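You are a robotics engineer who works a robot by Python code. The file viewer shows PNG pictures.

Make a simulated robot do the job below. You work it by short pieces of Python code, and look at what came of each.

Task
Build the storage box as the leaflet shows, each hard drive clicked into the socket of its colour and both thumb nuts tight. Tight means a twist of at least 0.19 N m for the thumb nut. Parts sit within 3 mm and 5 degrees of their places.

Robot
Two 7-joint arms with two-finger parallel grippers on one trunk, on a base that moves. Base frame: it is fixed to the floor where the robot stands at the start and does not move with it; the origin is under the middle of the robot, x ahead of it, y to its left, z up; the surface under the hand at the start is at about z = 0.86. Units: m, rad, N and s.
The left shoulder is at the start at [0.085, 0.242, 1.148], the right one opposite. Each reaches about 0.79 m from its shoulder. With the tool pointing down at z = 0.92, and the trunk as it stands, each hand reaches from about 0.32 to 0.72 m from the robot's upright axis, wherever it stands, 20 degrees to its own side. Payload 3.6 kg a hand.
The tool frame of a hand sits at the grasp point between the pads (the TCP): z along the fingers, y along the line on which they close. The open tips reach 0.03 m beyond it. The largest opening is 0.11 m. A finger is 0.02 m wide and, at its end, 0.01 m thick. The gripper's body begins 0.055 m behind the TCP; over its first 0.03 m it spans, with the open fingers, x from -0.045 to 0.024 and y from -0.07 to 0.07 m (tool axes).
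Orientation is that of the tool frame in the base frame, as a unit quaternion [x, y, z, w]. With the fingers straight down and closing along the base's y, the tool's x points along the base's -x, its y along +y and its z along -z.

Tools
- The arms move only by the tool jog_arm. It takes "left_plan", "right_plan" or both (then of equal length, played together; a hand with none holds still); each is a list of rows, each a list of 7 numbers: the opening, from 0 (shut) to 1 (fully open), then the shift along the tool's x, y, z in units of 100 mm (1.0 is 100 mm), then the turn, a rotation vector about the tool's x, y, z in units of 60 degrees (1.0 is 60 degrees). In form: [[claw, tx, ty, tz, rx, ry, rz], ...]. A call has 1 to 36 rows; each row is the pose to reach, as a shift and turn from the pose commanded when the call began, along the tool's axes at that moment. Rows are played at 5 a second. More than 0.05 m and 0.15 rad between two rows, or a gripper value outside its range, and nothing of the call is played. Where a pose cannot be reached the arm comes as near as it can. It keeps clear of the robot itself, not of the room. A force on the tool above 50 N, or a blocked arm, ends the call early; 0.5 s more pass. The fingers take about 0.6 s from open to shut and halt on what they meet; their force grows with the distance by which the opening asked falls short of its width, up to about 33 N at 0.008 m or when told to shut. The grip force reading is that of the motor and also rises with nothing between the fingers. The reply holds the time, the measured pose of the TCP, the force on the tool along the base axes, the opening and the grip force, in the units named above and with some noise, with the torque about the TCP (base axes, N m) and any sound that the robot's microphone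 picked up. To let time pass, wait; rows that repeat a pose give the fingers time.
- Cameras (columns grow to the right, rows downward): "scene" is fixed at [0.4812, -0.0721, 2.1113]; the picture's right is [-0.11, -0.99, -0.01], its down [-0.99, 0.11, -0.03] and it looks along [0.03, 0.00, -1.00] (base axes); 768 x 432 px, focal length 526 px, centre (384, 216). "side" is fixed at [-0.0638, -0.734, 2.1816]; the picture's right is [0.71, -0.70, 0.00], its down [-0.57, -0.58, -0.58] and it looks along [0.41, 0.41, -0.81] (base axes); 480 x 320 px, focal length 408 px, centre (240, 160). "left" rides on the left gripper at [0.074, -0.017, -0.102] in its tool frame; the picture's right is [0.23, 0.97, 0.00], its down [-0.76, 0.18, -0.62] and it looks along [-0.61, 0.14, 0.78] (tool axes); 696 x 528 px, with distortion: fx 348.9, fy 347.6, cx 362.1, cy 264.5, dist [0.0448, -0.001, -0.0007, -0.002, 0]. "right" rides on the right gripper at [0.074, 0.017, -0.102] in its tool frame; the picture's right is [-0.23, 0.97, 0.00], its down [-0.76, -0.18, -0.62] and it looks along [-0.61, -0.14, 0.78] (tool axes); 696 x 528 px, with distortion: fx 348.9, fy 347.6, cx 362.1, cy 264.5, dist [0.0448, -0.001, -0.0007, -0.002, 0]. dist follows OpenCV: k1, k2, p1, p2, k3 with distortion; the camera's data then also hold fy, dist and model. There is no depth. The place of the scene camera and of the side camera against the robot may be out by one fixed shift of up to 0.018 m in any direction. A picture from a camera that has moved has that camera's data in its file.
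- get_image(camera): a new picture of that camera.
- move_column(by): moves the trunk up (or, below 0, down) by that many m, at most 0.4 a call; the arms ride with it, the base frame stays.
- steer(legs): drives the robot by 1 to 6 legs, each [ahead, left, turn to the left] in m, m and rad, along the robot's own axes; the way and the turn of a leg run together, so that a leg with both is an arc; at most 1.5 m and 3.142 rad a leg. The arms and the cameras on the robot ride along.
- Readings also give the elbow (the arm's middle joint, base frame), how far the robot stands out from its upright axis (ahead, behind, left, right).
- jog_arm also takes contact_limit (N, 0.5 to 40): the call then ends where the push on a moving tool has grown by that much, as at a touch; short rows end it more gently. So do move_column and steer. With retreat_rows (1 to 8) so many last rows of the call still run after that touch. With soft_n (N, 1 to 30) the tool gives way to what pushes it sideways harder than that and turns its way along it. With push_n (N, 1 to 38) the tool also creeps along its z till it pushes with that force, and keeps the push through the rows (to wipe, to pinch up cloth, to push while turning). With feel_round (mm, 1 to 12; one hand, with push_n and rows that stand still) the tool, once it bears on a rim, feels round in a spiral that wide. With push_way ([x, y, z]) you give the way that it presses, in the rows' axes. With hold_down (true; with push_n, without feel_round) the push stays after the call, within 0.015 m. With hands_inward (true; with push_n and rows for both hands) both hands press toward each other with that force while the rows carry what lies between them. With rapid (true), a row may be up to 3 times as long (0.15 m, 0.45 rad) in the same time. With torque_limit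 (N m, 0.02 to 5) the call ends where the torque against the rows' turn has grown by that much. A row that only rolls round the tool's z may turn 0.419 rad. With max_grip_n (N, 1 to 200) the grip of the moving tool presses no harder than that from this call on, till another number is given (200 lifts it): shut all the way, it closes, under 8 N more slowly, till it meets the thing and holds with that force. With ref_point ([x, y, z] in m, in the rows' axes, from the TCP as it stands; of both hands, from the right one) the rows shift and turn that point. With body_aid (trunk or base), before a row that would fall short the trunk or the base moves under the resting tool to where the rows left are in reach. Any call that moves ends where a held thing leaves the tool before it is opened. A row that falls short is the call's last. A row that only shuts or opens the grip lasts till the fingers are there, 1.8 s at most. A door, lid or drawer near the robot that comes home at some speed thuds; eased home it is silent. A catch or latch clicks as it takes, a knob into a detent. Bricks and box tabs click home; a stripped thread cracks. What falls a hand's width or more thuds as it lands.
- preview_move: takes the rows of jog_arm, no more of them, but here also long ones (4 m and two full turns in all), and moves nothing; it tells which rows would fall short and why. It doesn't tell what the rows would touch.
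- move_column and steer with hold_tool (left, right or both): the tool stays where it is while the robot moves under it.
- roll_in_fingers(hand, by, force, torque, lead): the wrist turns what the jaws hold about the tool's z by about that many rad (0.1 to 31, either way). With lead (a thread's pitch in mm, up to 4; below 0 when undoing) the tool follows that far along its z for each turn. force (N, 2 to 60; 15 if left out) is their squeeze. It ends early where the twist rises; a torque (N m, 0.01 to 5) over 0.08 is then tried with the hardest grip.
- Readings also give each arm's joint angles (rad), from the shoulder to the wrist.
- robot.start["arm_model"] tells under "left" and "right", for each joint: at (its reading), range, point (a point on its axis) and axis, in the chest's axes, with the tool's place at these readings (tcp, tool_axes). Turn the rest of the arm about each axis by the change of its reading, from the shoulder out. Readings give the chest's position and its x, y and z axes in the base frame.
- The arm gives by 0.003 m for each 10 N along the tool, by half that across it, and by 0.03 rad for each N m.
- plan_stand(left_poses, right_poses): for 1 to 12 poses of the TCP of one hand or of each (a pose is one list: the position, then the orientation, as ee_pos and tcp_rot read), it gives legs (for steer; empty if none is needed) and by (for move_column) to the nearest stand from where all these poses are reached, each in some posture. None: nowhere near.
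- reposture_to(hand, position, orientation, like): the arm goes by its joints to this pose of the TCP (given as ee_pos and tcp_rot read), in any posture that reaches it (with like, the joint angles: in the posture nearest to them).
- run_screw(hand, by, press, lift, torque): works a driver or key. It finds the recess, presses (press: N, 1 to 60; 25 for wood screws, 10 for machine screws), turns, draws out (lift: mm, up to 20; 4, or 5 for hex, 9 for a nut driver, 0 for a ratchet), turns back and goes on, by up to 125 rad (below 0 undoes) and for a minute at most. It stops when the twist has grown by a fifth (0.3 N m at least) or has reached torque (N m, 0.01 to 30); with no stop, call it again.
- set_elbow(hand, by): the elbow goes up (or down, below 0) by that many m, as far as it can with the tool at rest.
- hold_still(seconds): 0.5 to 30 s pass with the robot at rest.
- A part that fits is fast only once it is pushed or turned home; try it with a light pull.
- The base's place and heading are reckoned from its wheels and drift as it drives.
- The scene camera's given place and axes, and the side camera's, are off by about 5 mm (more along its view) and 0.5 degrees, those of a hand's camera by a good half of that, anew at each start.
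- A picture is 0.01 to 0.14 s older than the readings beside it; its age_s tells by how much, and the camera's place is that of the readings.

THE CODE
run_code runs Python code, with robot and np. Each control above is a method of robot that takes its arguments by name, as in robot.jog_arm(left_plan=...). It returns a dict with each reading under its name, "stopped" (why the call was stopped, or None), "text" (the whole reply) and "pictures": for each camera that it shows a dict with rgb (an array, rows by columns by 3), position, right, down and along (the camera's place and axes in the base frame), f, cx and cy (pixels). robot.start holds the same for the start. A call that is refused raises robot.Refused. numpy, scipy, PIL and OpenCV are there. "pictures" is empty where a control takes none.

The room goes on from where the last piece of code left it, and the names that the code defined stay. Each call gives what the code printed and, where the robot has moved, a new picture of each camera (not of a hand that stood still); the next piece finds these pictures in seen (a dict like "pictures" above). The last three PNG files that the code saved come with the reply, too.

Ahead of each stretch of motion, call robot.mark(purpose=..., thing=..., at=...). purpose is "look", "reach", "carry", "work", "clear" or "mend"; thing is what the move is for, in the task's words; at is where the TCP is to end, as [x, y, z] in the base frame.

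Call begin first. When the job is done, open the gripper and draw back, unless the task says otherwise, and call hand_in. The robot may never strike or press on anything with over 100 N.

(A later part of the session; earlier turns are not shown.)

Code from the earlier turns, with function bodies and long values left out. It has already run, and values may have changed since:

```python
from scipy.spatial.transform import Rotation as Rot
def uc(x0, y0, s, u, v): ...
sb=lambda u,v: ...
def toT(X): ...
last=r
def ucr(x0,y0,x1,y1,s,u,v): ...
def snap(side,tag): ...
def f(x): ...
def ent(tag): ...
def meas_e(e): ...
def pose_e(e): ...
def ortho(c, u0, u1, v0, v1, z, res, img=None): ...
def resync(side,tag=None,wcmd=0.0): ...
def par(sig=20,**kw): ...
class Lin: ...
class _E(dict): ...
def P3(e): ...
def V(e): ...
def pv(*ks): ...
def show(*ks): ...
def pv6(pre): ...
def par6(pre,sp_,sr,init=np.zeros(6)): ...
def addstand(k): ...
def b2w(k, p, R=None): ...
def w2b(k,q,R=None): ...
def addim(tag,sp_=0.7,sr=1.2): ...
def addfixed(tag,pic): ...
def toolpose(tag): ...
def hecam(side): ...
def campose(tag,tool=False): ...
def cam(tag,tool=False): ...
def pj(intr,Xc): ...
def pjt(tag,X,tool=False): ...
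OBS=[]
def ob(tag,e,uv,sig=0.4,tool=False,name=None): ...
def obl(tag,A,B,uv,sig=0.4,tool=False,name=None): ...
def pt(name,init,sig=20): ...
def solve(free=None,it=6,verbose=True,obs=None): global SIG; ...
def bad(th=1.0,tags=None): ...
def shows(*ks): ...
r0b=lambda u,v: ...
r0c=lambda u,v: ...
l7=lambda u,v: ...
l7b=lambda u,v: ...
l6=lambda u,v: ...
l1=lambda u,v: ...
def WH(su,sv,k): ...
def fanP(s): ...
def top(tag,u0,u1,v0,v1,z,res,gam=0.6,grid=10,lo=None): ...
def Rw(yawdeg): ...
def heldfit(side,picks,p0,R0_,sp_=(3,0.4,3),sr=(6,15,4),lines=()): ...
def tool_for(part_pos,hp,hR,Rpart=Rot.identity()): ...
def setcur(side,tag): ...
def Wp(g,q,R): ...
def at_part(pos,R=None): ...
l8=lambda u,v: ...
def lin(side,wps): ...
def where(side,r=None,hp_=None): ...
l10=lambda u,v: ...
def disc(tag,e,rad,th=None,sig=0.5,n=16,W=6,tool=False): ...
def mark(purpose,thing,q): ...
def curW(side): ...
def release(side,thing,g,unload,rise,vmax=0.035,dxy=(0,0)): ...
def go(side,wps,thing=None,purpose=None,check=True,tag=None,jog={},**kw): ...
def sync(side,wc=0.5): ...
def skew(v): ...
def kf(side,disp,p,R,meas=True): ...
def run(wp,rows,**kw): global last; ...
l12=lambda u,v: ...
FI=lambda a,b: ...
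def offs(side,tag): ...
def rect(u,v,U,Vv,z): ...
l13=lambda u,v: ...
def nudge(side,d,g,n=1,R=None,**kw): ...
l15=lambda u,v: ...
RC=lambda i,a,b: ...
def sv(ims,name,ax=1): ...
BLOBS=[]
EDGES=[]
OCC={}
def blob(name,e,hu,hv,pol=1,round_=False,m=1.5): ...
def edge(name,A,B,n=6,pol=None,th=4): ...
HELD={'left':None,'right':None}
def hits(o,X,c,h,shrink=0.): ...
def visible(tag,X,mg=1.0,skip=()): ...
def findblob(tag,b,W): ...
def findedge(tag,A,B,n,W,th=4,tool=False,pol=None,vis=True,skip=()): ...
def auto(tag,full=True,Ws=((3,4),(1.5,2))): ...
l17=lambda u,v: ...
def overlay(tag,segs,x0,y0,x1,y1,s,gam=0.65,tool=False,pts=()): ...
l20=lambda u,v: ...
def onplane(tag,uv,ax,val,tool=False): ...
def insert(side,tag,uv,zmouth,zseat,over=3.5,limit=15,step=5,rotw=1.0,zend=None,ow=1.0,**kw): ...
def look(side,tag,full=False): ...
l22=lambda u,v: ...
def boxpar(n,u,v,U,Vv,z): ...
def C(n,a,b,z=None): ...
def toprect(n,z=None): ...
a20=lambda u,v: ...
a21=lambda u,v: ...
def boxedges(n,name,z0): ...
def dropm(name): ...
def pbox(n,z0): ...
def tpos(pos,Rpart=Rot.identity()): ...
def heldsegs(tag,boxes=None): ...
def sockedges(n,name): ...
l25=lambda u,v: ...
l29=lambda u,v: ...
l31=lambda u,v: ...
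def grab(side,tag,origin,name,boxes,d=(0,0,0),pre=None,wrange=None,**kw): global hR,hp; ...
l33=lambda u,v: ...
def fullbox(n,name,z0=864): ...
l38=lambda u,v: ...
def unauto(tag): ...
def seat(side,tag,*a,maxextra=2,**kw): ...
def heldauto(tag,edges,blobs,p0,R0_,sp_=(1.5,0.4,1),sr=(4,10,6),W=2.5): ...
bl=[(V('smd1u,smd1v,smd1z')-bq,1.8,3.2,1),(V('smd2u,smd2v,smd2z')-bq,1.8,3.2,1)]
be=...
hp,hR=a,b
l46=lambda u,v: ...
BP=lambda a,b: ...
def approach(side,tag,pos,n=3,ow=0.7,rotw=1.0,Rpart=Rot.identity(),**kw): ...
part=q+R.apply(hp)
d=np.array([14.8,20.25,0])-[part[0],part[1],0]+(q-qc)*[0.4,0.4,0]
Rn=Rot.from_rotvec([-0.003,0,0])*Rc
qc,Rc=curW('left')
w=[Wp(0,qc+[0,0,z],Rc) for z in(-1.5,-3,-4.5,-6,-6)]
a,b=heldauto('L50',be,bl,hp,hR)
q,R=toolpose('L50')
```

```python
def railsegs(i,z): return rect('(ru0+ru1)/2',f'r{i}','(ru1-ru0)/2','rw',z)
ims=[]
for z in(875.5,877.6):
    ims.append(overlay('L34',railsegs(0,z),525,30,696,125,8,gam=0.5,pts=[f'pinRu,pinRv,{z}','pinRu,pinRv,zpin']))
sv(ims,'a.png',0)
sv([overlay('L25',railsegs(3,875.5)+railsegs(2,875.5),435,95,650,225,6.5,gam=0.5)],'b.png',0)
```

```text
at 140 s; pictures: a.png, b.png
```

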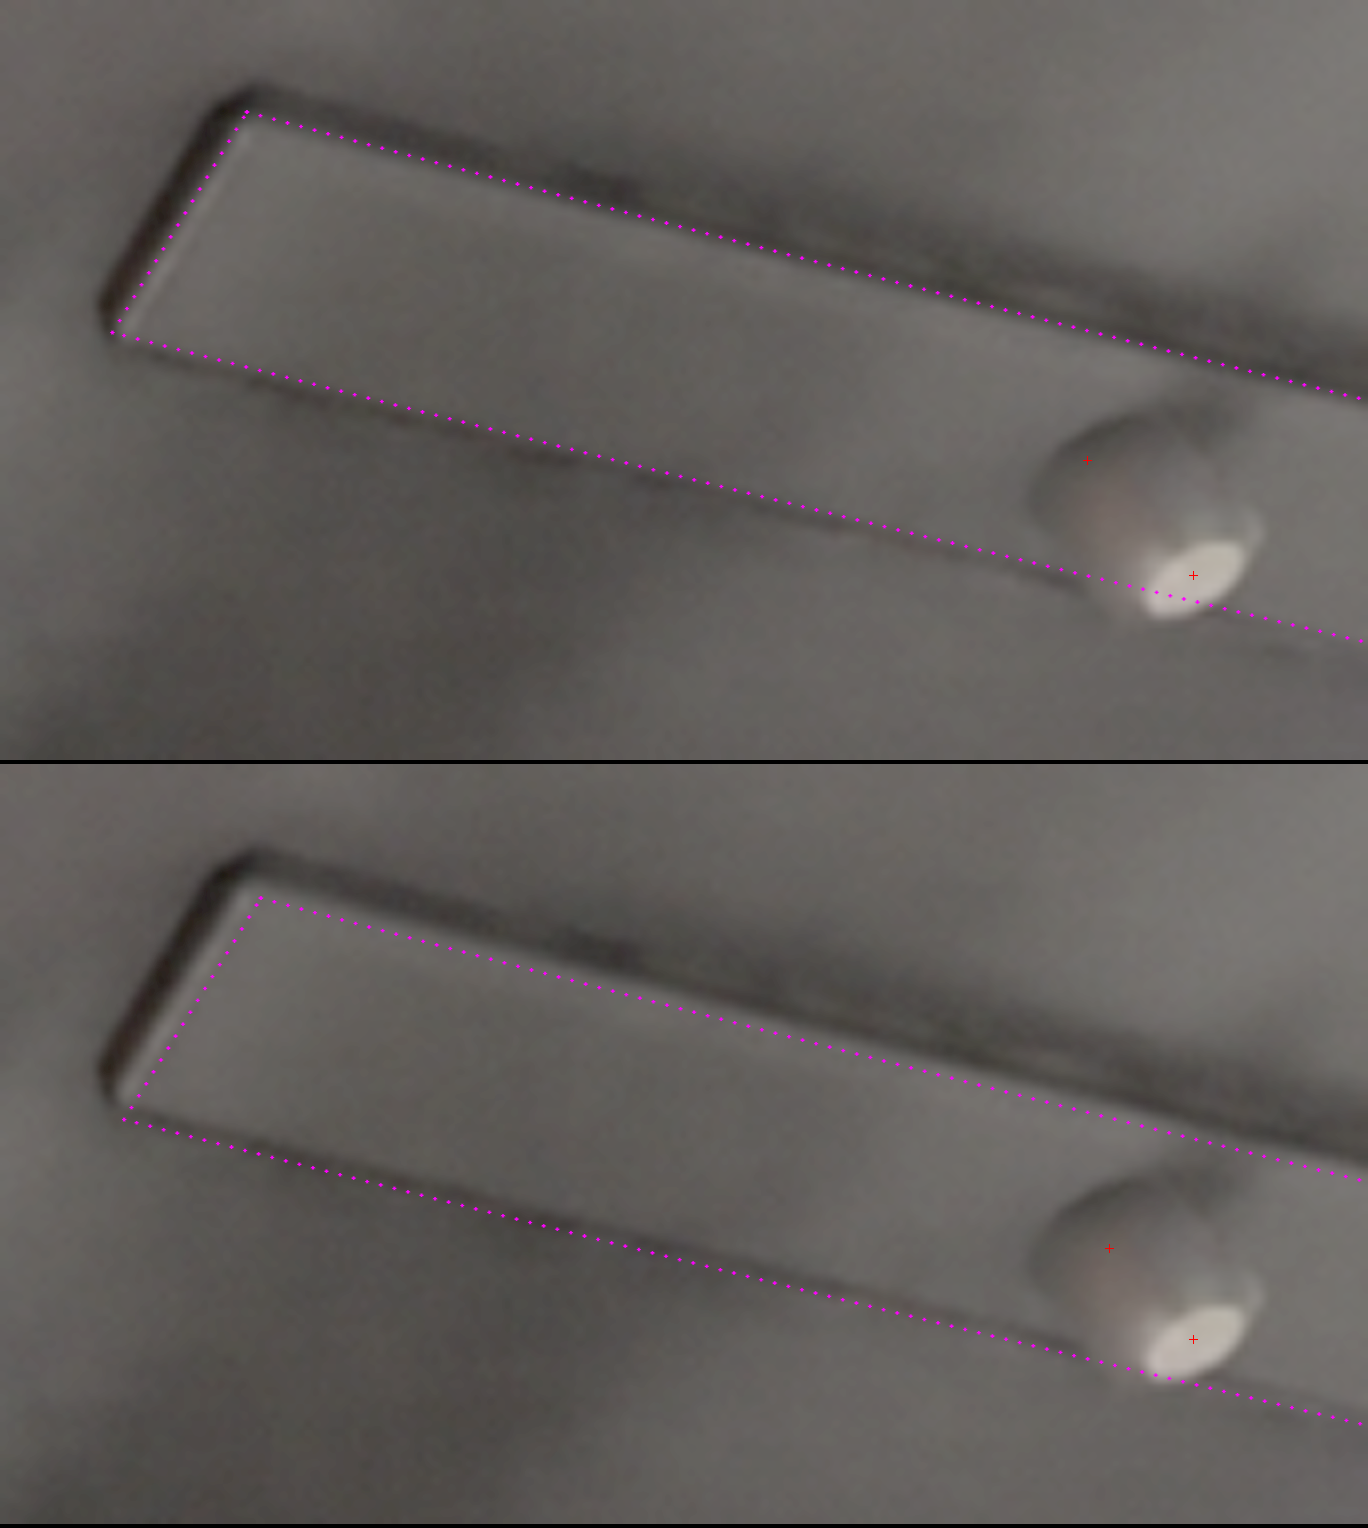

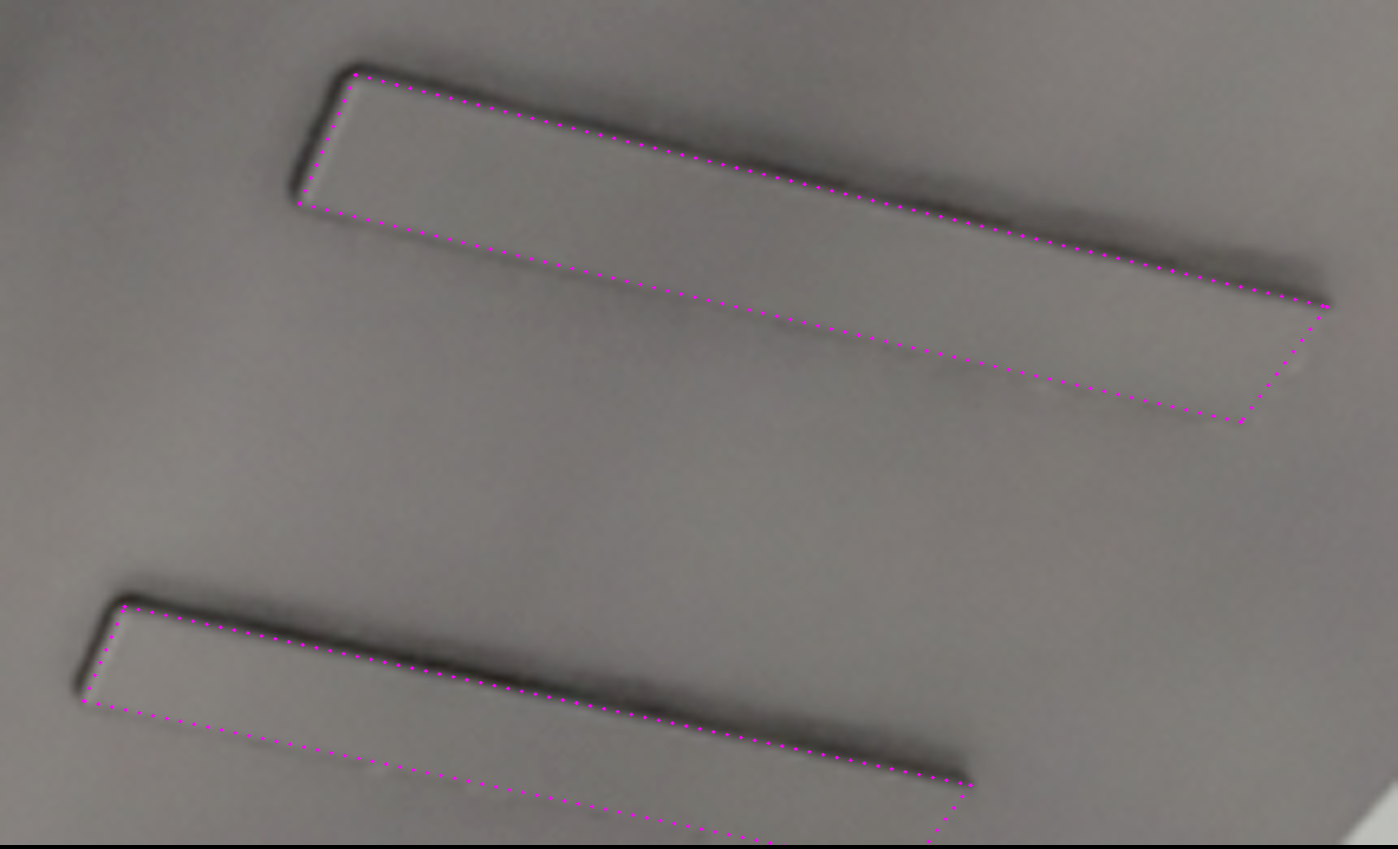

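```python
qb=q+R.apply(a)
r=release('left','board',0.88,10.5,70); HELD['left']=None
snap('left','L51'); addim('L51')
par(0.4,b2u=14.9,b2v=20.25); par(0.7,b2z=879.3)
def onboard(e):   # same point of the board, now in its final place
    return [x+y for x,y in zip(P3(e),P3('b2u-bu,b2v-bv,b2z-zb'))]
BLOBS[:]=[b for b in BLOBS if b['name']!='pin']
for e in('smd1u,smd1v,smd1z','smd2u,smd2v,smd2z'): blob('board2',f"{e.split(',')[0]}+b2u-bu,{e.split(',')[1]}+b2v-bv,{e.split(',')[2]}+b2z-zb",1.8,3.2)
blob('pin','pinLu,pinLv,zpin',1.4,1.4,1,True,0.8); blob('pin','pinRu,pinRv,zpin',1.4,1.4,1,True,0.8)
for A,B in rect('b2u','b2v','bU','bV','b2z'): edge('board2',A,B,6)
q,R=auto('L51'); shows('b2u','b2v','b2z')
r=go('left',[(0.6,[15,25,1098],-90),(0.36,[60,250,1098],-90),(0.33,[155,398,1090],-90),(0.33,[155,398,1045],-90)],'cage wall','reach',tag='L52',blend=[0.04,0.08,0.025])
q,R=auto('L52',full=False)
sv([overlay('L52',[],100,0,696,340,2.5,gam=0.7)],'a.png')
```

```text
left t=141.4 stop=None at [ 14.1  20.  973.9] err [-1.  -0.7 -0.1] rot [-1.7 -2.1 -2. ] F [-0.5  0.  -0.6] M [0.01 0.   0.02] w 97.3 gf 0.1
   q [ 1.84  0.29 -1.62  1.78  2.22 -1.84  0.5 ]
L51: 3 blobs 31 edge pts, rms 0.32 out 0; tool [ 14.53  20.88 973.59] +- [0.14 0.14 0.15] xyz-rot [  4.14  -8.5  -89.89] d [ 0.4  0.8 -0.3 -0.2 -0.1  0.3]
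b2u=14.88(0.15), b2v=20.33(0.26), b2z=879.08(0.44)
rows 16
left t=145.0 stop=None at [ 154.3  396.1 1044.7] err [-0.7 -1.9 -0.3] rot [ 4.   2.4 -3.6] F [-0.1 -0.4  0.7] M [-0.01 -0.01  0.02] w 37.1 gf 0.0
   q [ 1.87  0.87 -1.44  1.22  2.37 -2.26 -0.4 ]
L52: 0 blobs 0 edge pts, rms 0.00 out 0; tool [ 154.28  396.14 1044.68] +- [0.7 0.7 0.7] xyz-rot [ -2.37   4.03 -90.21] d [0. 0. 0. 0. 0. 0.]
at 145 s; pictures: scene, left, side, a.png
```

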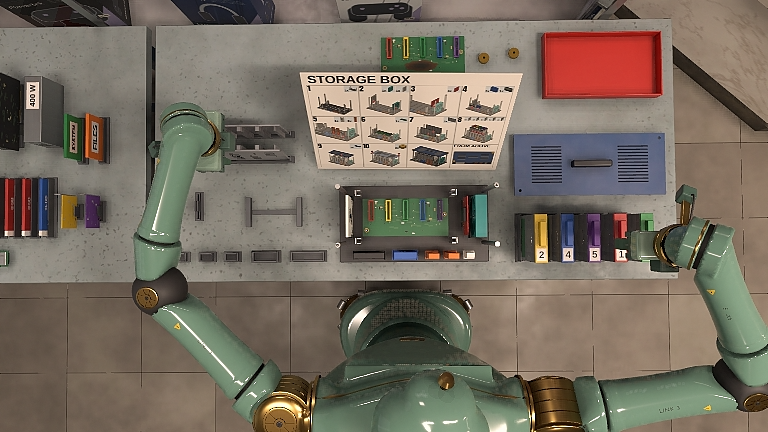

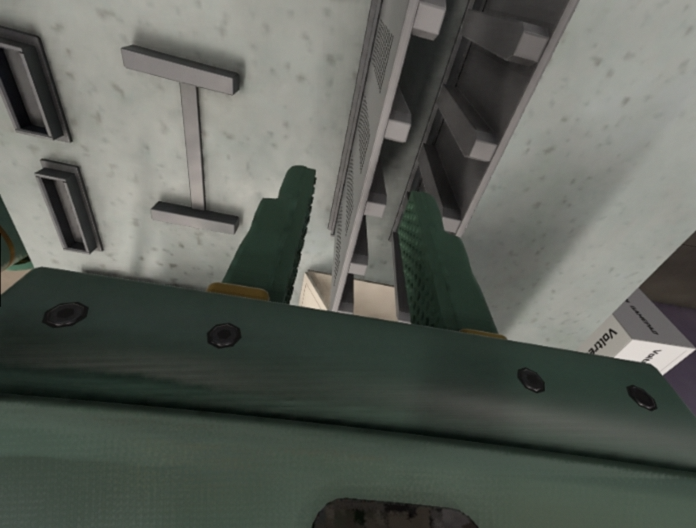

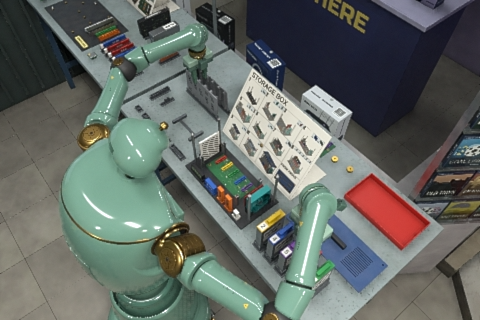

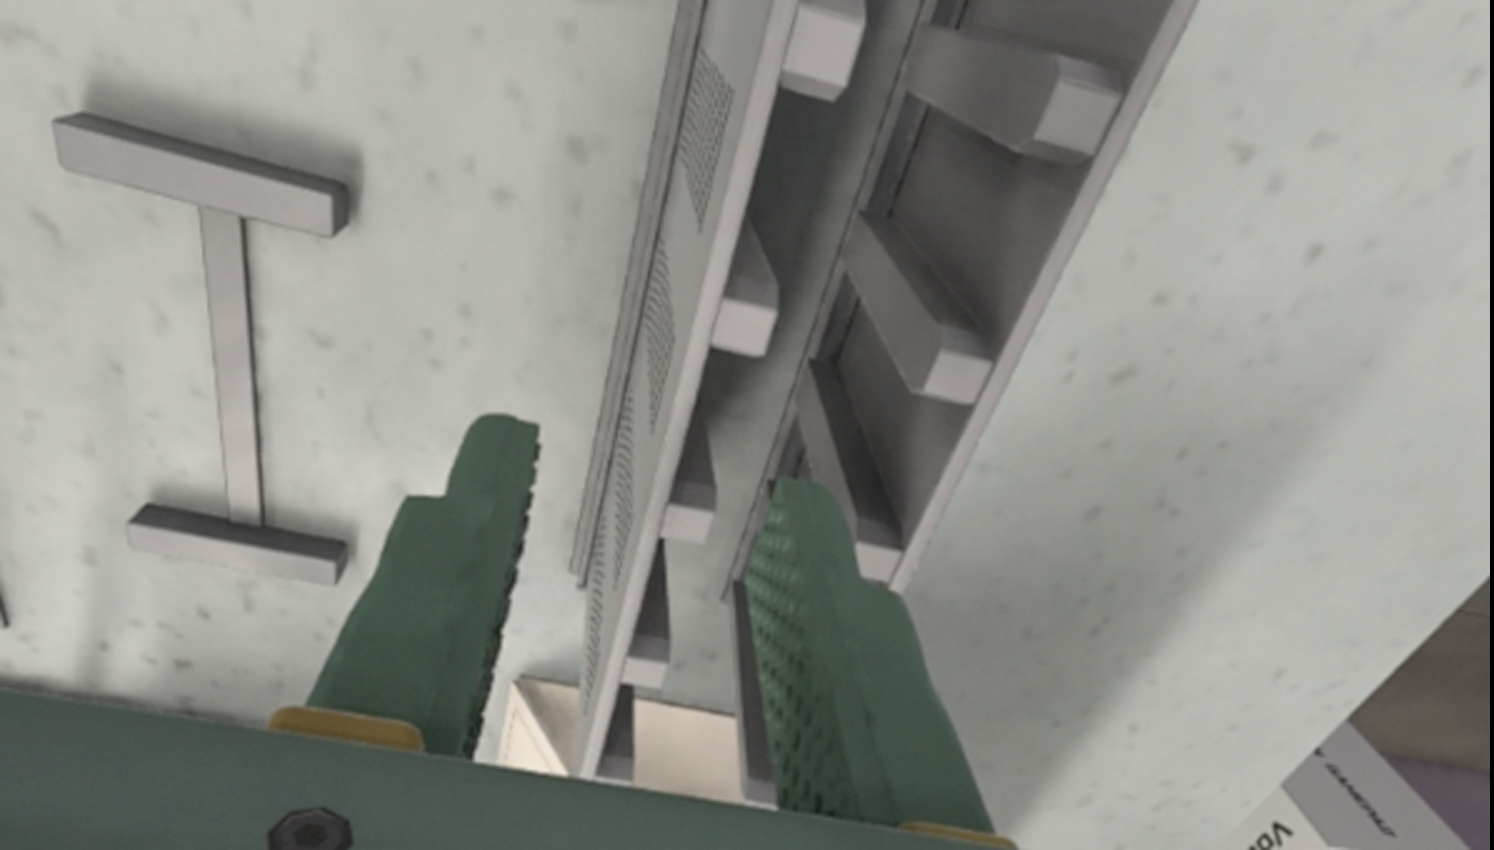

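```python
l52=lambda u,v:uc(100,0,2.5,u,v); l1c=lambda u,v:ucr(430,60,696,240,5.5,u,v)
par(wFu=155,wFv=398,wBu=210,wBv=399,wz=990,wL=109,rbw=4,rbd=11); par(0.3,wT=1.5); par(2,rbz=0)
def RB(w,k,tip,b):
    s=1 if w=='F' else -1
    return f"w{w}u+{s}*({'rbd' if tip else 'wT'}),w{w}v+{k}+{b}*rbw,wz+rbz"
for w,k,tip,b,uv in [('F',20,0,1,(722,296)),('F',20,1,1,(775,309)),('F',20,1,-1,(764,357)),('F',60,1,-1,(835,101)),('F',-20,1,1,(714,512)),('F',-20,1,-1,(706,544)),('F',-60,1,1,(668,662)),('F',-60,1,-1,(661,688)),
  ('B',60,1,1,(1057,79)),('B',60,1,-1,(1031,139)),('B',60,0,1,(1120,95)),('B',60,0,-1,(1093,156)),('B',20,1,1,(940,351)),('B',20,1,-1,(921,395)),('B',20,0,1,(992,362)),('B',20,0,-1,(972,405)),('B',-20,0,-1,(888,584))]: ob('L52',RB(w,k,tip,b),l52(*uv),0.6)
WE=lambda w,a,b,z='wz':f'w{w}u+{a}*wT,w{w}v+{b}*wL,{z}'
obl('L52',WE('F',-1,-1),WE('F',-1,1),l52(765,20),0.6); obl('L52',WE('F',1,-1),WE('F',1,1),l52(745,208),0.6); obl('L52',WE('F',1,-1),WE('F',1,1),l52(648,575),0.6)
obl('L52',WE('B',1,-1),WE('B',1,1),l52(1189,20),0.5); obl('L52',WE('B',1,-1),WE('B',1,1),l52(935,530),0.5)
for w,k,tip,b,uv in [('F',-60,1,1,(720,358)),('F',-60,1,-1,(772,353)),('F',-20,1,1,(400,394)),('F',-20,1,-1,(456,389)),('B',-60,1,1,(777,167)),('B',-60,1,-1,(832,163)),('B',-20,1,1,(483,200)),('B',-20,1,-1,(538,192)),('B',20,1,1,(173,228)),('B',20,1,-1,(232,219))]: ob('L1',RB(w,k,tip,b),l1c(*uv),0.6)
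ob('L1',WE('F',-1,-1),l1c(1103,405),0.6); ob('L1',WE('F',1,-1),l1c(1097,383),0.6); obl('L1',WE('F',-1,-1),WE('F',-1,1),l1c(20,535),0.6); obl('L1',WE('B',1,-1),WE('B',1,1),l1c(300,132),0.6)
ob('L6',WE('F',0,-1),l6(1144,1065),0.7); ob('L52','lfBLu,lfBLv,lfBLz',l52(513,680),0.7)
ob('S',WE('F',0,1),sb(198,208),0.8); ob('S',WE('F',0,-1),sb(699,203),0.8); ob('S',WE('B',0,1),sb(195,81),0.8); ob('S',WE('B',0,-1),sb(696,77),0.8)
solve(verbose=False); bad(1.0,['L52','L1','L6','S']); shows('wFu','wFv','wBu','wBv','wz','wL','wT','rbw','rbd','rbz','whu','whv','uc','vc','zwh','wck')
print(toolpose('L52')[0],pv6('imL52_'))
sv([overlay('L17',[(WE('F',-1,1,866),WE('F',-1,1)),(WE('F',-1,-1),WE('F',-1,1)),(WE('F',1,-1),WE('F',1,1)),(WE('B',-1,1,866),WE('B',-1,1))],480,130,696,340,4.5)],'a.png')
```

```text
[('L1', 'PU,PV,zp', np.float64(1.1)), ('L1', 'fnu+-1*fnw-0.046*fnt, fnv+', np.float64(1.2)), ('L52', 'wFu+1*(rbd),wFv+20+-1*rbw,', np.float64(-1.0)), ('L52', 'wFu+1*(rbd),wFv+60+-1*rbw,', np.float64(3.6)), ('L52', 'wFu+1*(rbd),wFv+60+-1*rbw,', np.float64(-5.9)), ('L1', 'wFu+1*(rbd),wFv+-20+-1*rbw', np.float64(-1.3)), ('L1', 'wFu+-1*wT,wFv+-1*wL,wz', np.float64(1.2))]
wFu=158.19(0.35), wFv=399.77(0.38), wBu=212.17(0.39), wBv=399.37(0.39), wz=989.21(0.60), wL=108.76(0.37), wT=1.89(0.08), rbw=3.89(0.06), rbd=11.88(0.12), rbz=-1.12(0.34), whu=53.46(0.09), whv=112.84(0.13), uc=15.09(0.14), vc=20.08(0.08), zwh=935.67(0.37), wck=5.40(0.04)
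[ 154.0683  396.2733 1044.6049] [-0.2097  0.1383 -0.0729 -0.1475  0.2128 -0.0475]
at 145 s; pictures: a.png
```

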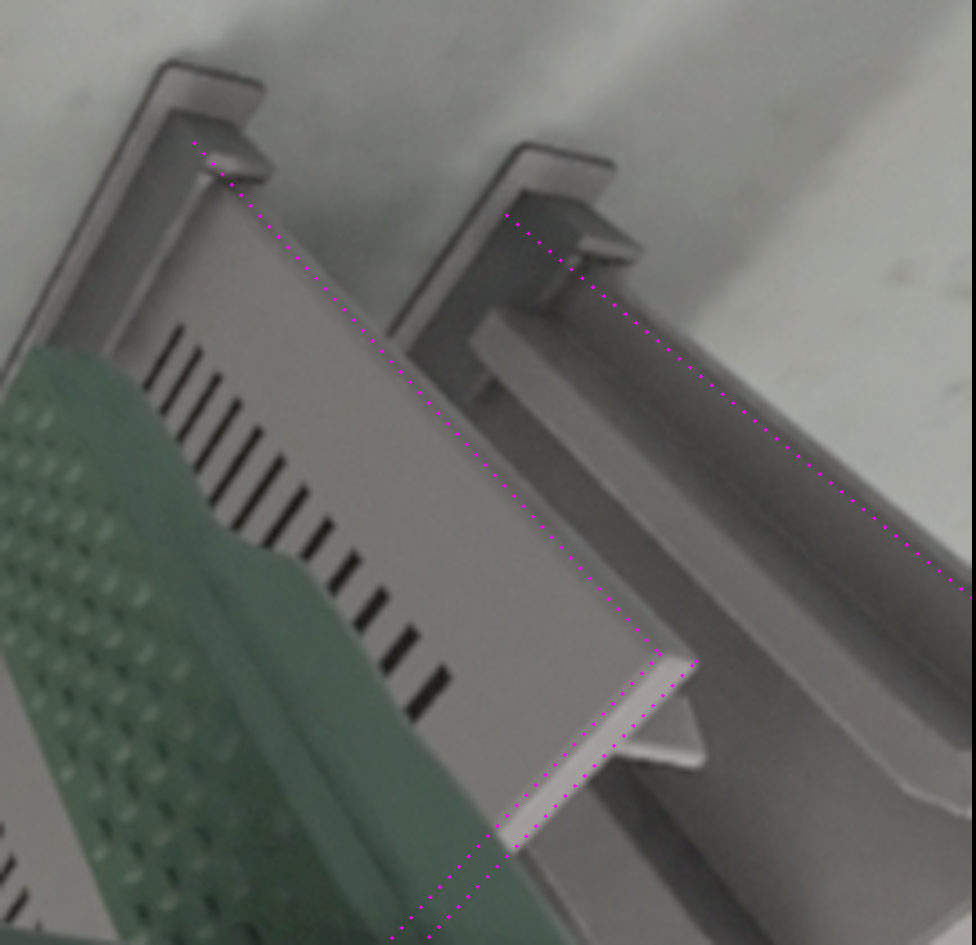

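```python
l17b=lambda u,v:uc(480,130,4.5,u,v)
OBS[:]=[o for o in OBS if not(o['tag']=='L52' and o['name']==RB('F',60,1,-1))]
ob('L17',WE('F',-1,1),l17b(664,652),0.5); ob('L17',WE('F',1,1),l17b(698,661),0.5); obl('L17',WE('B',1,1,866),WE('B',1,1),l17b(900,508),0.5)
solve(verbose=False); shows('wFu','wFv','wBu','wBv','wz','wL','wT')
def walledges(w,name):
    s=1 if w=='F' else -1
    edge(name,f'w{w}u-{s}*wT,w{w}v-100,wz',f'w{w}u-{s}*wT,w{w}v+100,wz',14)
    for k in(-60,-20,20,60):
        edge(name,f'w{w}u+{s}*wT,w{w}v+{k}+15,wz',f'w{w}u+{s}*wT,w{w}v+{k}+25,wz',1)
        blob(name,f'w{w}u+{s}*(rbd+wT)/2,w{w}v+{k},wz+rbz',5,3.9,1,m=0.8); BLOBS.pop()
        edge(name,RB(w,k,1,-1),RB(w,k,1,1),2); edge(name,RB(w,k,0,-1),RB(w,k,1,-1),2); edge(name,RB(w,k,0,1),RB(w,k,1,1),2)
walledges('F','wallF'); walledges('B','wallB')
wq=pv('wFu','wFv','wz')
r=go('left',[(0.33,[wq[0]+0.3,wq[1]+0.6,1024],-90),(0.31,[wq[0]+0.3,wq[1]+0.6,998],-90)],tag='L53',check=False,vmax=0.025,blend=0.012)
q,R=auto('L53'); print(pv('wFu','wFv','wz'),curW('left')[0])
sv([overlay('L53',[(e['A'],e['B']) for e in EDGES if e['name'][:4]=='wall'],250,0,650,330,3.2,gam=0.7)],'a.png')
```

```text
wFu=158.17(0.33), wFv=399.90(0.28), wBu=212.18(0.38), wBv=399.52(0.30), wz=989.26(0.46), wL=108.92(0.24), wT=1.88(0.07)
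rows 4
left t=146.4 stop=None at [159.9 399.9 997.7] err [ 1.5 -0.6 -0.3] rot [ 4.5 -3.7 -2.5] F [0.7 0.2 0.2] M [ 0.01 -0.01  0.01] w 34.3 gf 0.0
   q [ 1.75  0.87 -1.4   1.22  2.24 -2.13 -0.5 ]
L53: 0 blobs 43 edge pts, rms 0.68 out 3; tool [159.88 399.78 996.88] +- [0.07 0.06 0.15] xyz-rot [  3.93   4.52 -90.09] d [-0.  -0.1 -0.8 -0.  -0.3  0.9]
[158.0931 399.9064 989.5268] [159.024  400.2522 998.1127]
at 146 s; pictures: scene, left, side, a.png
```

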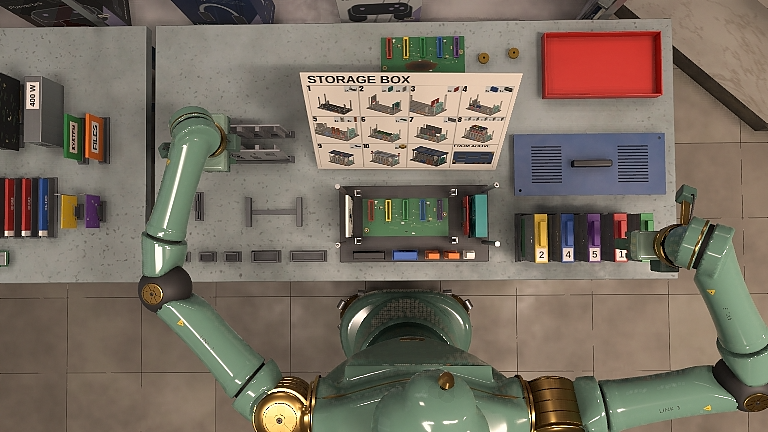

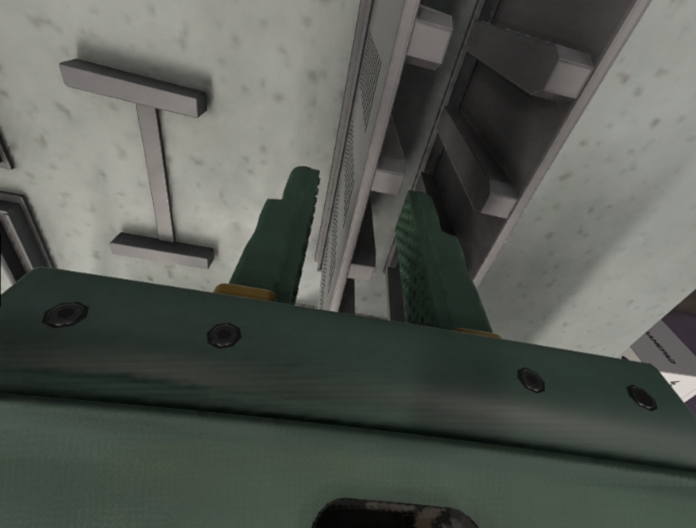

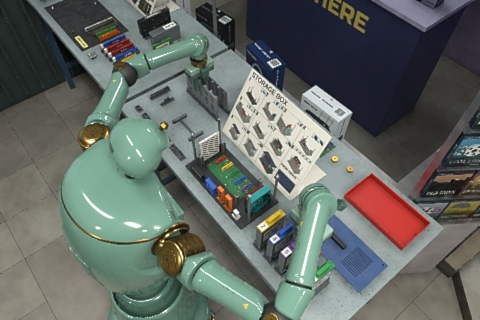

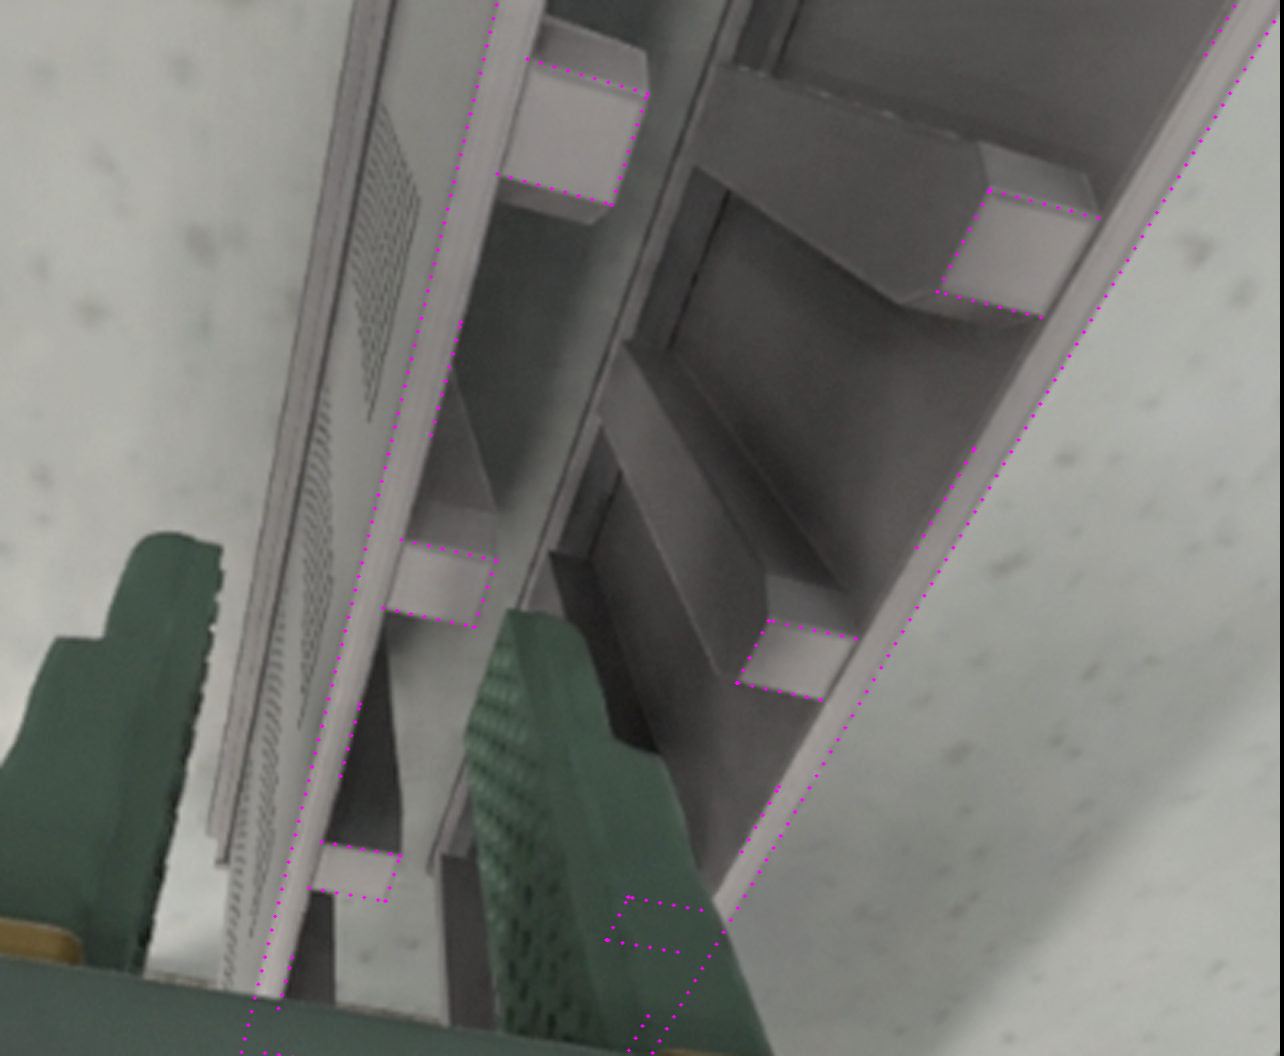

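```python
def alignheld(side):
    """flat pads square the part up: keep only its turn about the closing axis"""
    global hp,hR
    base=Rw(np.round(np.degrees((hR.inv()*Rw(0).inv()).as_rotvec()[2])/90)*90).inv()
    e=(hR*base.inv()).as_rotvec(); print('  in-hand turn',(e*1000).round(1)); e[0]=0; e[2]=0
    hR=Rot.from_rotvec(e)*base; hp=hp*[1,0,1]; HELD[side]=(hp,hR,HELD[side][2])
def wallbox(s): return [((0,0,62.5),(1.9,109,62.5))]+[((s*7,k,66),(5,7,58)) for k in(-60,-20,20,60)]
ok=grab('left','L54','wFu,wFv,864','wallF',wallbox(1),d=(-1.4,0.1,0.8),pre=0.2,wrange=(2,6)); unauto('L54'); alignheld('left')
if ok:
    q,R=curW('left'); qt,Rt_=tpos([-38.4,20.1,941]); mark('carry','cage wall',qt-[0,0,69])
    r=go('left',[(0,q+[0,0,50],R),(0,[15,385,1142],Rt_),(0,[15,20,1142],Rt_),(0,qt+[0,0,40],Rt_),(0,qt,Rt_)],tag='L55',blend=[0.025,0.06,0.02,0.02])
    q,R=auto('L55',full=False); print('part',q+R.apply(hp),(R*hR).as_rotvec()*1000,curW('left')[0],toT(last['left_elbow']))
    sv([overlay('L55',heldsegs('L55')+rect('b2u','b2v','bU','bV','b2z'),250,0,650,330,3.4,gam=0.7,pts=[b['e'] for b in BLOBS])],'a.png')
```

```text
left t=147.4 stop=None at [157.  401.1 998.7] err [-0.7  0.8 -0.2] rot [ 2.8  3.8 -0.5] F [-1.5  0.3  1.2] M [-0.02  0.26  0.02] w 3.4 gf 32.9
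   q [ 1.75  0.88 -1.4   1.23  2.25 -2.14 -0.48]
L54: 0 blobs 38 edge pts, rms 0.96 out 9; tool [157.55 399.84 997.81] +- [0.11 0.06 0.18] xyz-rot [ -3.69   2.29 -90.1 ] d [ 0.6 -1.3 -0.9 -1.3  0.8 -0.2]
  in hand [ -0.24   1.04 133.81]
  in-hand turn [-3.7 -2.3 -1.8]
rows 19
left t=151.6 stop=None at [ -37.9   21.3 1074.2] err [ 0.5  1.2 -0.6] rot [ 3.  -0.4 -0.1] F [-0.7 -0.9 -0.4] M [0.01 0.03 0.04] w 3.2 gf 33.0
   q [ 2.16  0.29 -1.61  1.89  2.55 -1.85  0.6 ]
L55: 2 blobs 25 edge pts, rms 0.47 out 1; tool [ -38.8    21.34 1074.2 ] +- [0.23 0.26 0.33] xyz-rot [  0.13   5.15 -89.98] d [-0.9  0.1  0.  -0.1  0.3  0.5]
part [-38.7851  21.7886 940.3954] [ 2.8517 -0.1291  0.3537] [ -38.3095   20.2874 1074.5683] [-0.0554  0.3115  1.2679]
at 152 s; pictures: scene, left, side, a.png
```

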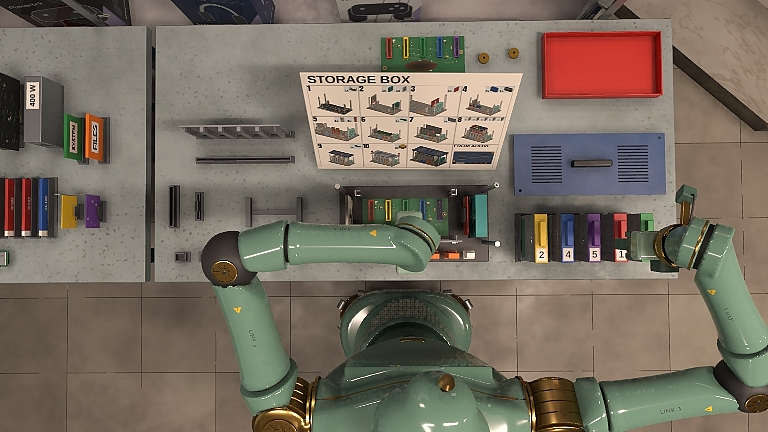

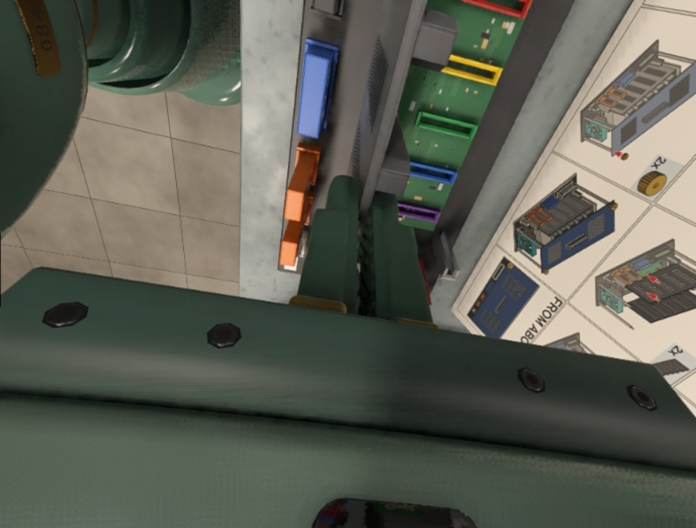

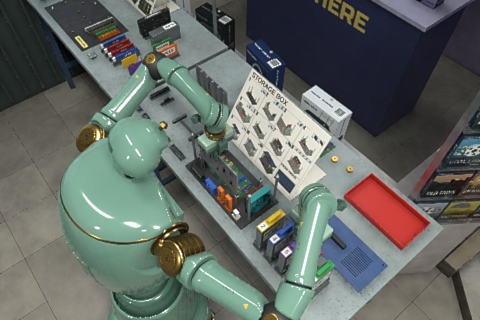

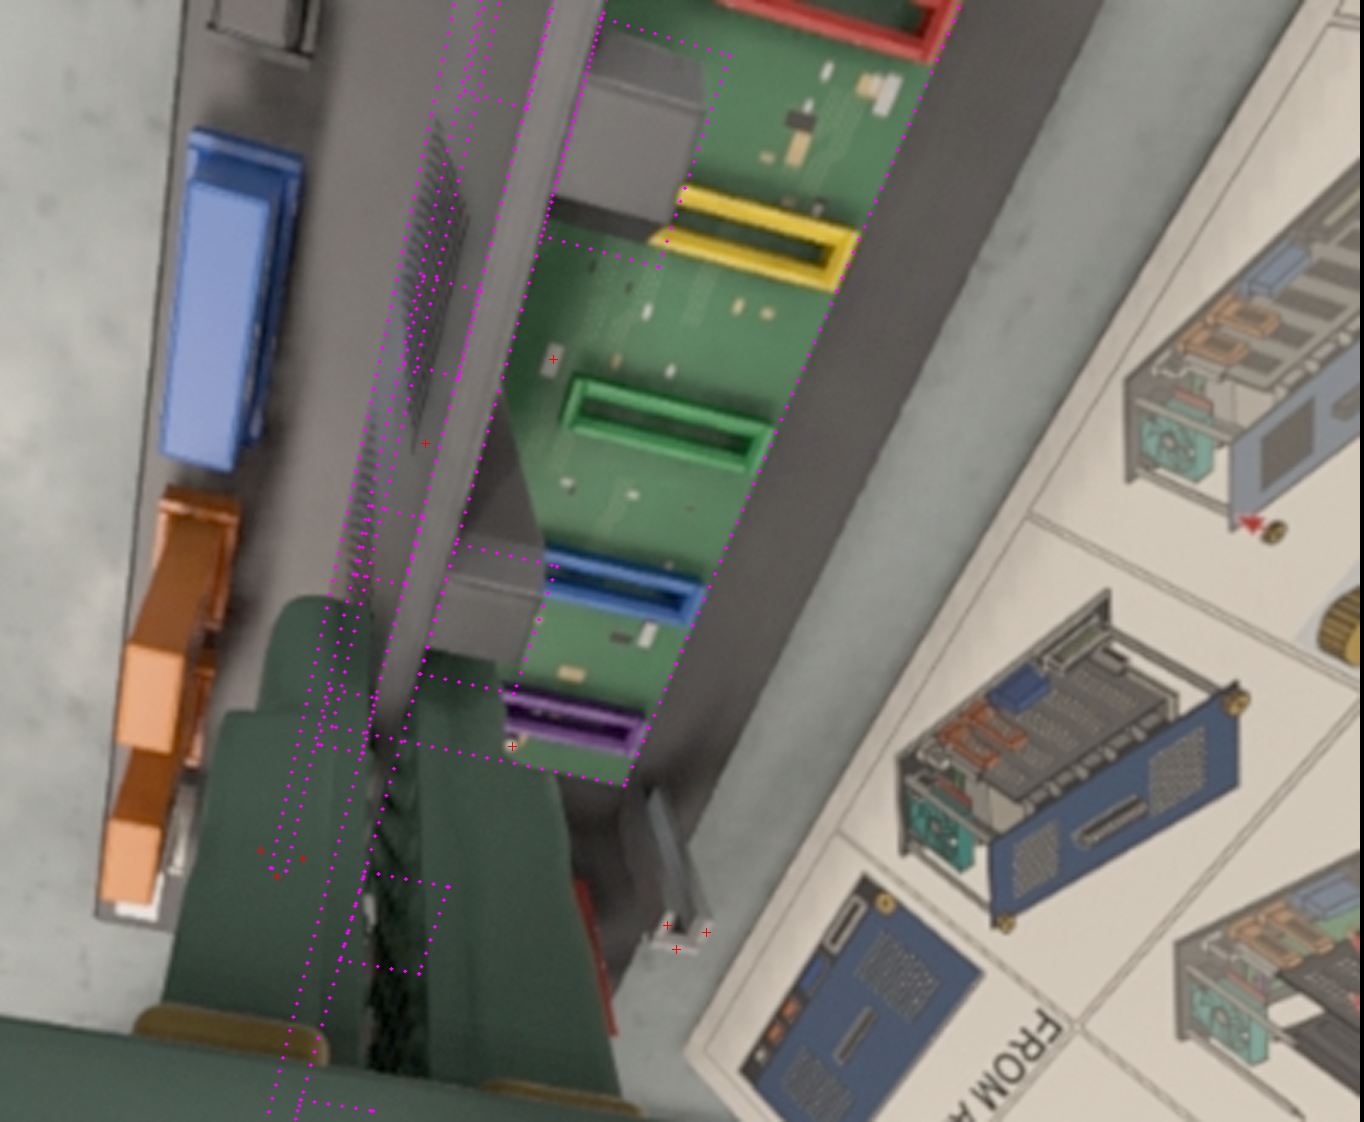

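```python
mark('work','cage wall',[-38.4,20.1,1006])
r=insert('left','L55',(-38.35,20.1),936,872,ow=0.4,rotw=0.6,over=4,limit=16)
look('left','L56'); unauto('L56')
```

```text
part now [-38.8  21.8 940.4] cmd-act [ 0.5 -1.   0.4] turn [-1.7  0.1 -0.2] rows 21
left t=156.0 stop=None at [ -37.8   19.7 1006.6] err [0.3 0.3 4.7] rot [ 2.5  3.2 -1.7] F [-2.2  1.7  9. ] M [-0.    0.19  0.02] w 3.2 gf 32.7
   q [ 2.02  0.29 -1.67  1.95  2.34 -1.76  0.61]
L56: 1 blobs 27 edge pts, rms 0.91 out 7; tool [ -36.97   19.98 1005.54] +- [0.18 0.2  0.26] xyz-rot [ -3.65   3.52 -90.11] d [ 0.9  0.3 -1.1 -0.1  0.4  0.1]
  part [-37.46  20.21 871.74] [ 1.2  3.6 -1.9] cmd [ -38.2   19.5 1002. ]
at 156 s; pictures: scene, left, side
```

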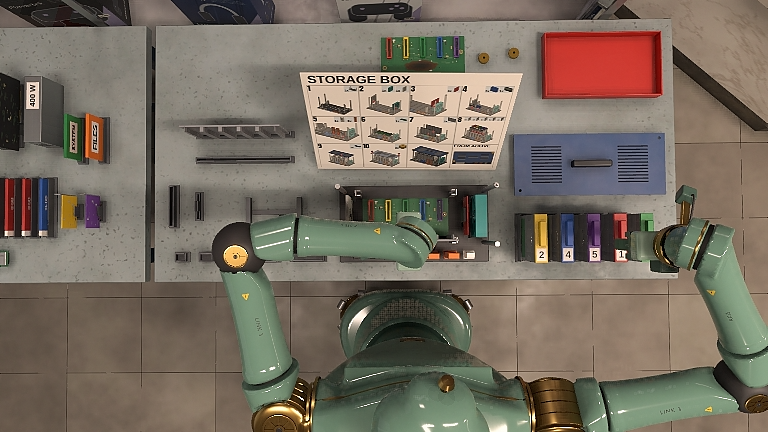

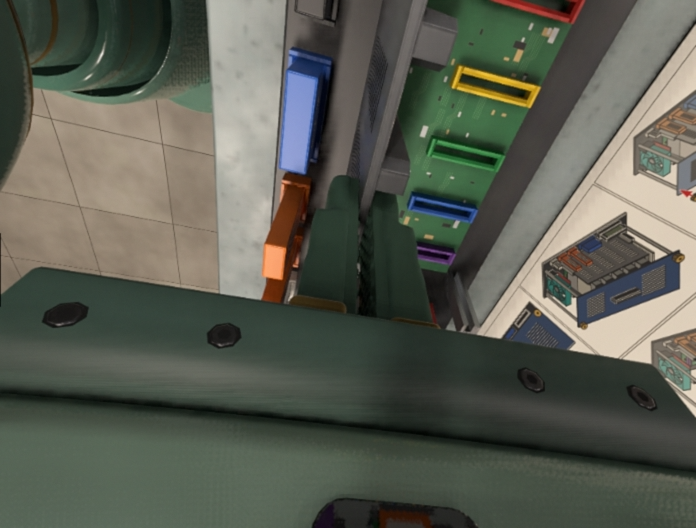

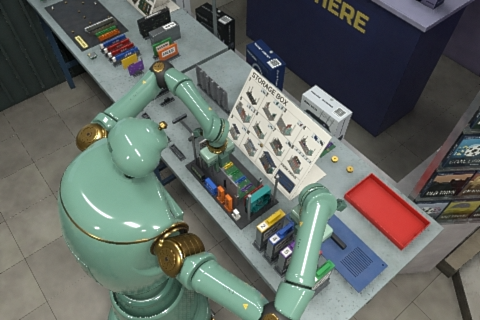

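```python
r=release('left','cage wall',0.13,4,40); HELD['left']=None
OCC['wallF']=(np.array([-38.4,20.1,934.5]),np.array([1.9,109,62.7]))
for k in(-100,-60,-20,20,60,100): OCC[f'ribF{k}']=(np.array([-31.5,20.1+k,938.]),np.array([5,7,58]))
wq=pv('wBu','wBv','wz')
r=go('left',[(0.2,[-25,50,1098],-90),(0.31,[40,250,1098],-90),(0.31,[wq[0],wq[1],1075],-90),(0.31,[wq[0],wq[1],998],-90)],'cage wall','reach',tag='L57',blend=[0.04,0.08,0.03])
if r:
    q,R=auto('L57'); print(pv('wBu','wBv','wz'),curW('left')[0],toT(last['left_elbow']))
    sv([overlay('L57',[(e['A'],e['B']) for e in EDGES if e['name'][:4]=='wall'],250,0,500,330,3.2,gam=0.7)],'a.png')
```

```text
left t=158.0 stop=None at [ -37.6   19.4 1045.8] err [ 0.5 -0.1 -0.2] rot [ 1.9  2.8 -1.5] F [ 0.5 -0.1 -0.1] M [-0.01 -0.01 -0.01] w 14.1 gf 0.0
   q [ 2.12  0.29 -1.63  1.92  2.48 -1.82  0.61]
rows 16
left t=161.6 stop=None at [211.1 399.2 999.8] err [-0.7 -0.5  1.8] rot [ 4.3 -0.6  1.5] F [ 0.1 -0.5 -0.1] M [ 0.07  0.01 -0.01] w 34.3 gf 0.1
   q [ 1.8   0.66 -1.44  0.82  2.21 -2.11 -0.69]
L57: 0 blobs 23 edge pts, rms 0.91 out 5; tool [210.9  398.96 999.43] +- [0.08 0.07 0.2 ] xyz-rot [  0.58   4.14 -89.89] d [-0.2 -0.3 -0.3 -0.1  0.   0.5]
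[211.8923 399.8061 989.5405] [211.6439 399.7147 998.5381] [-0.0739  0.4161  1.1534]
at 162 s; pictures: scene, left, side, a.png
```

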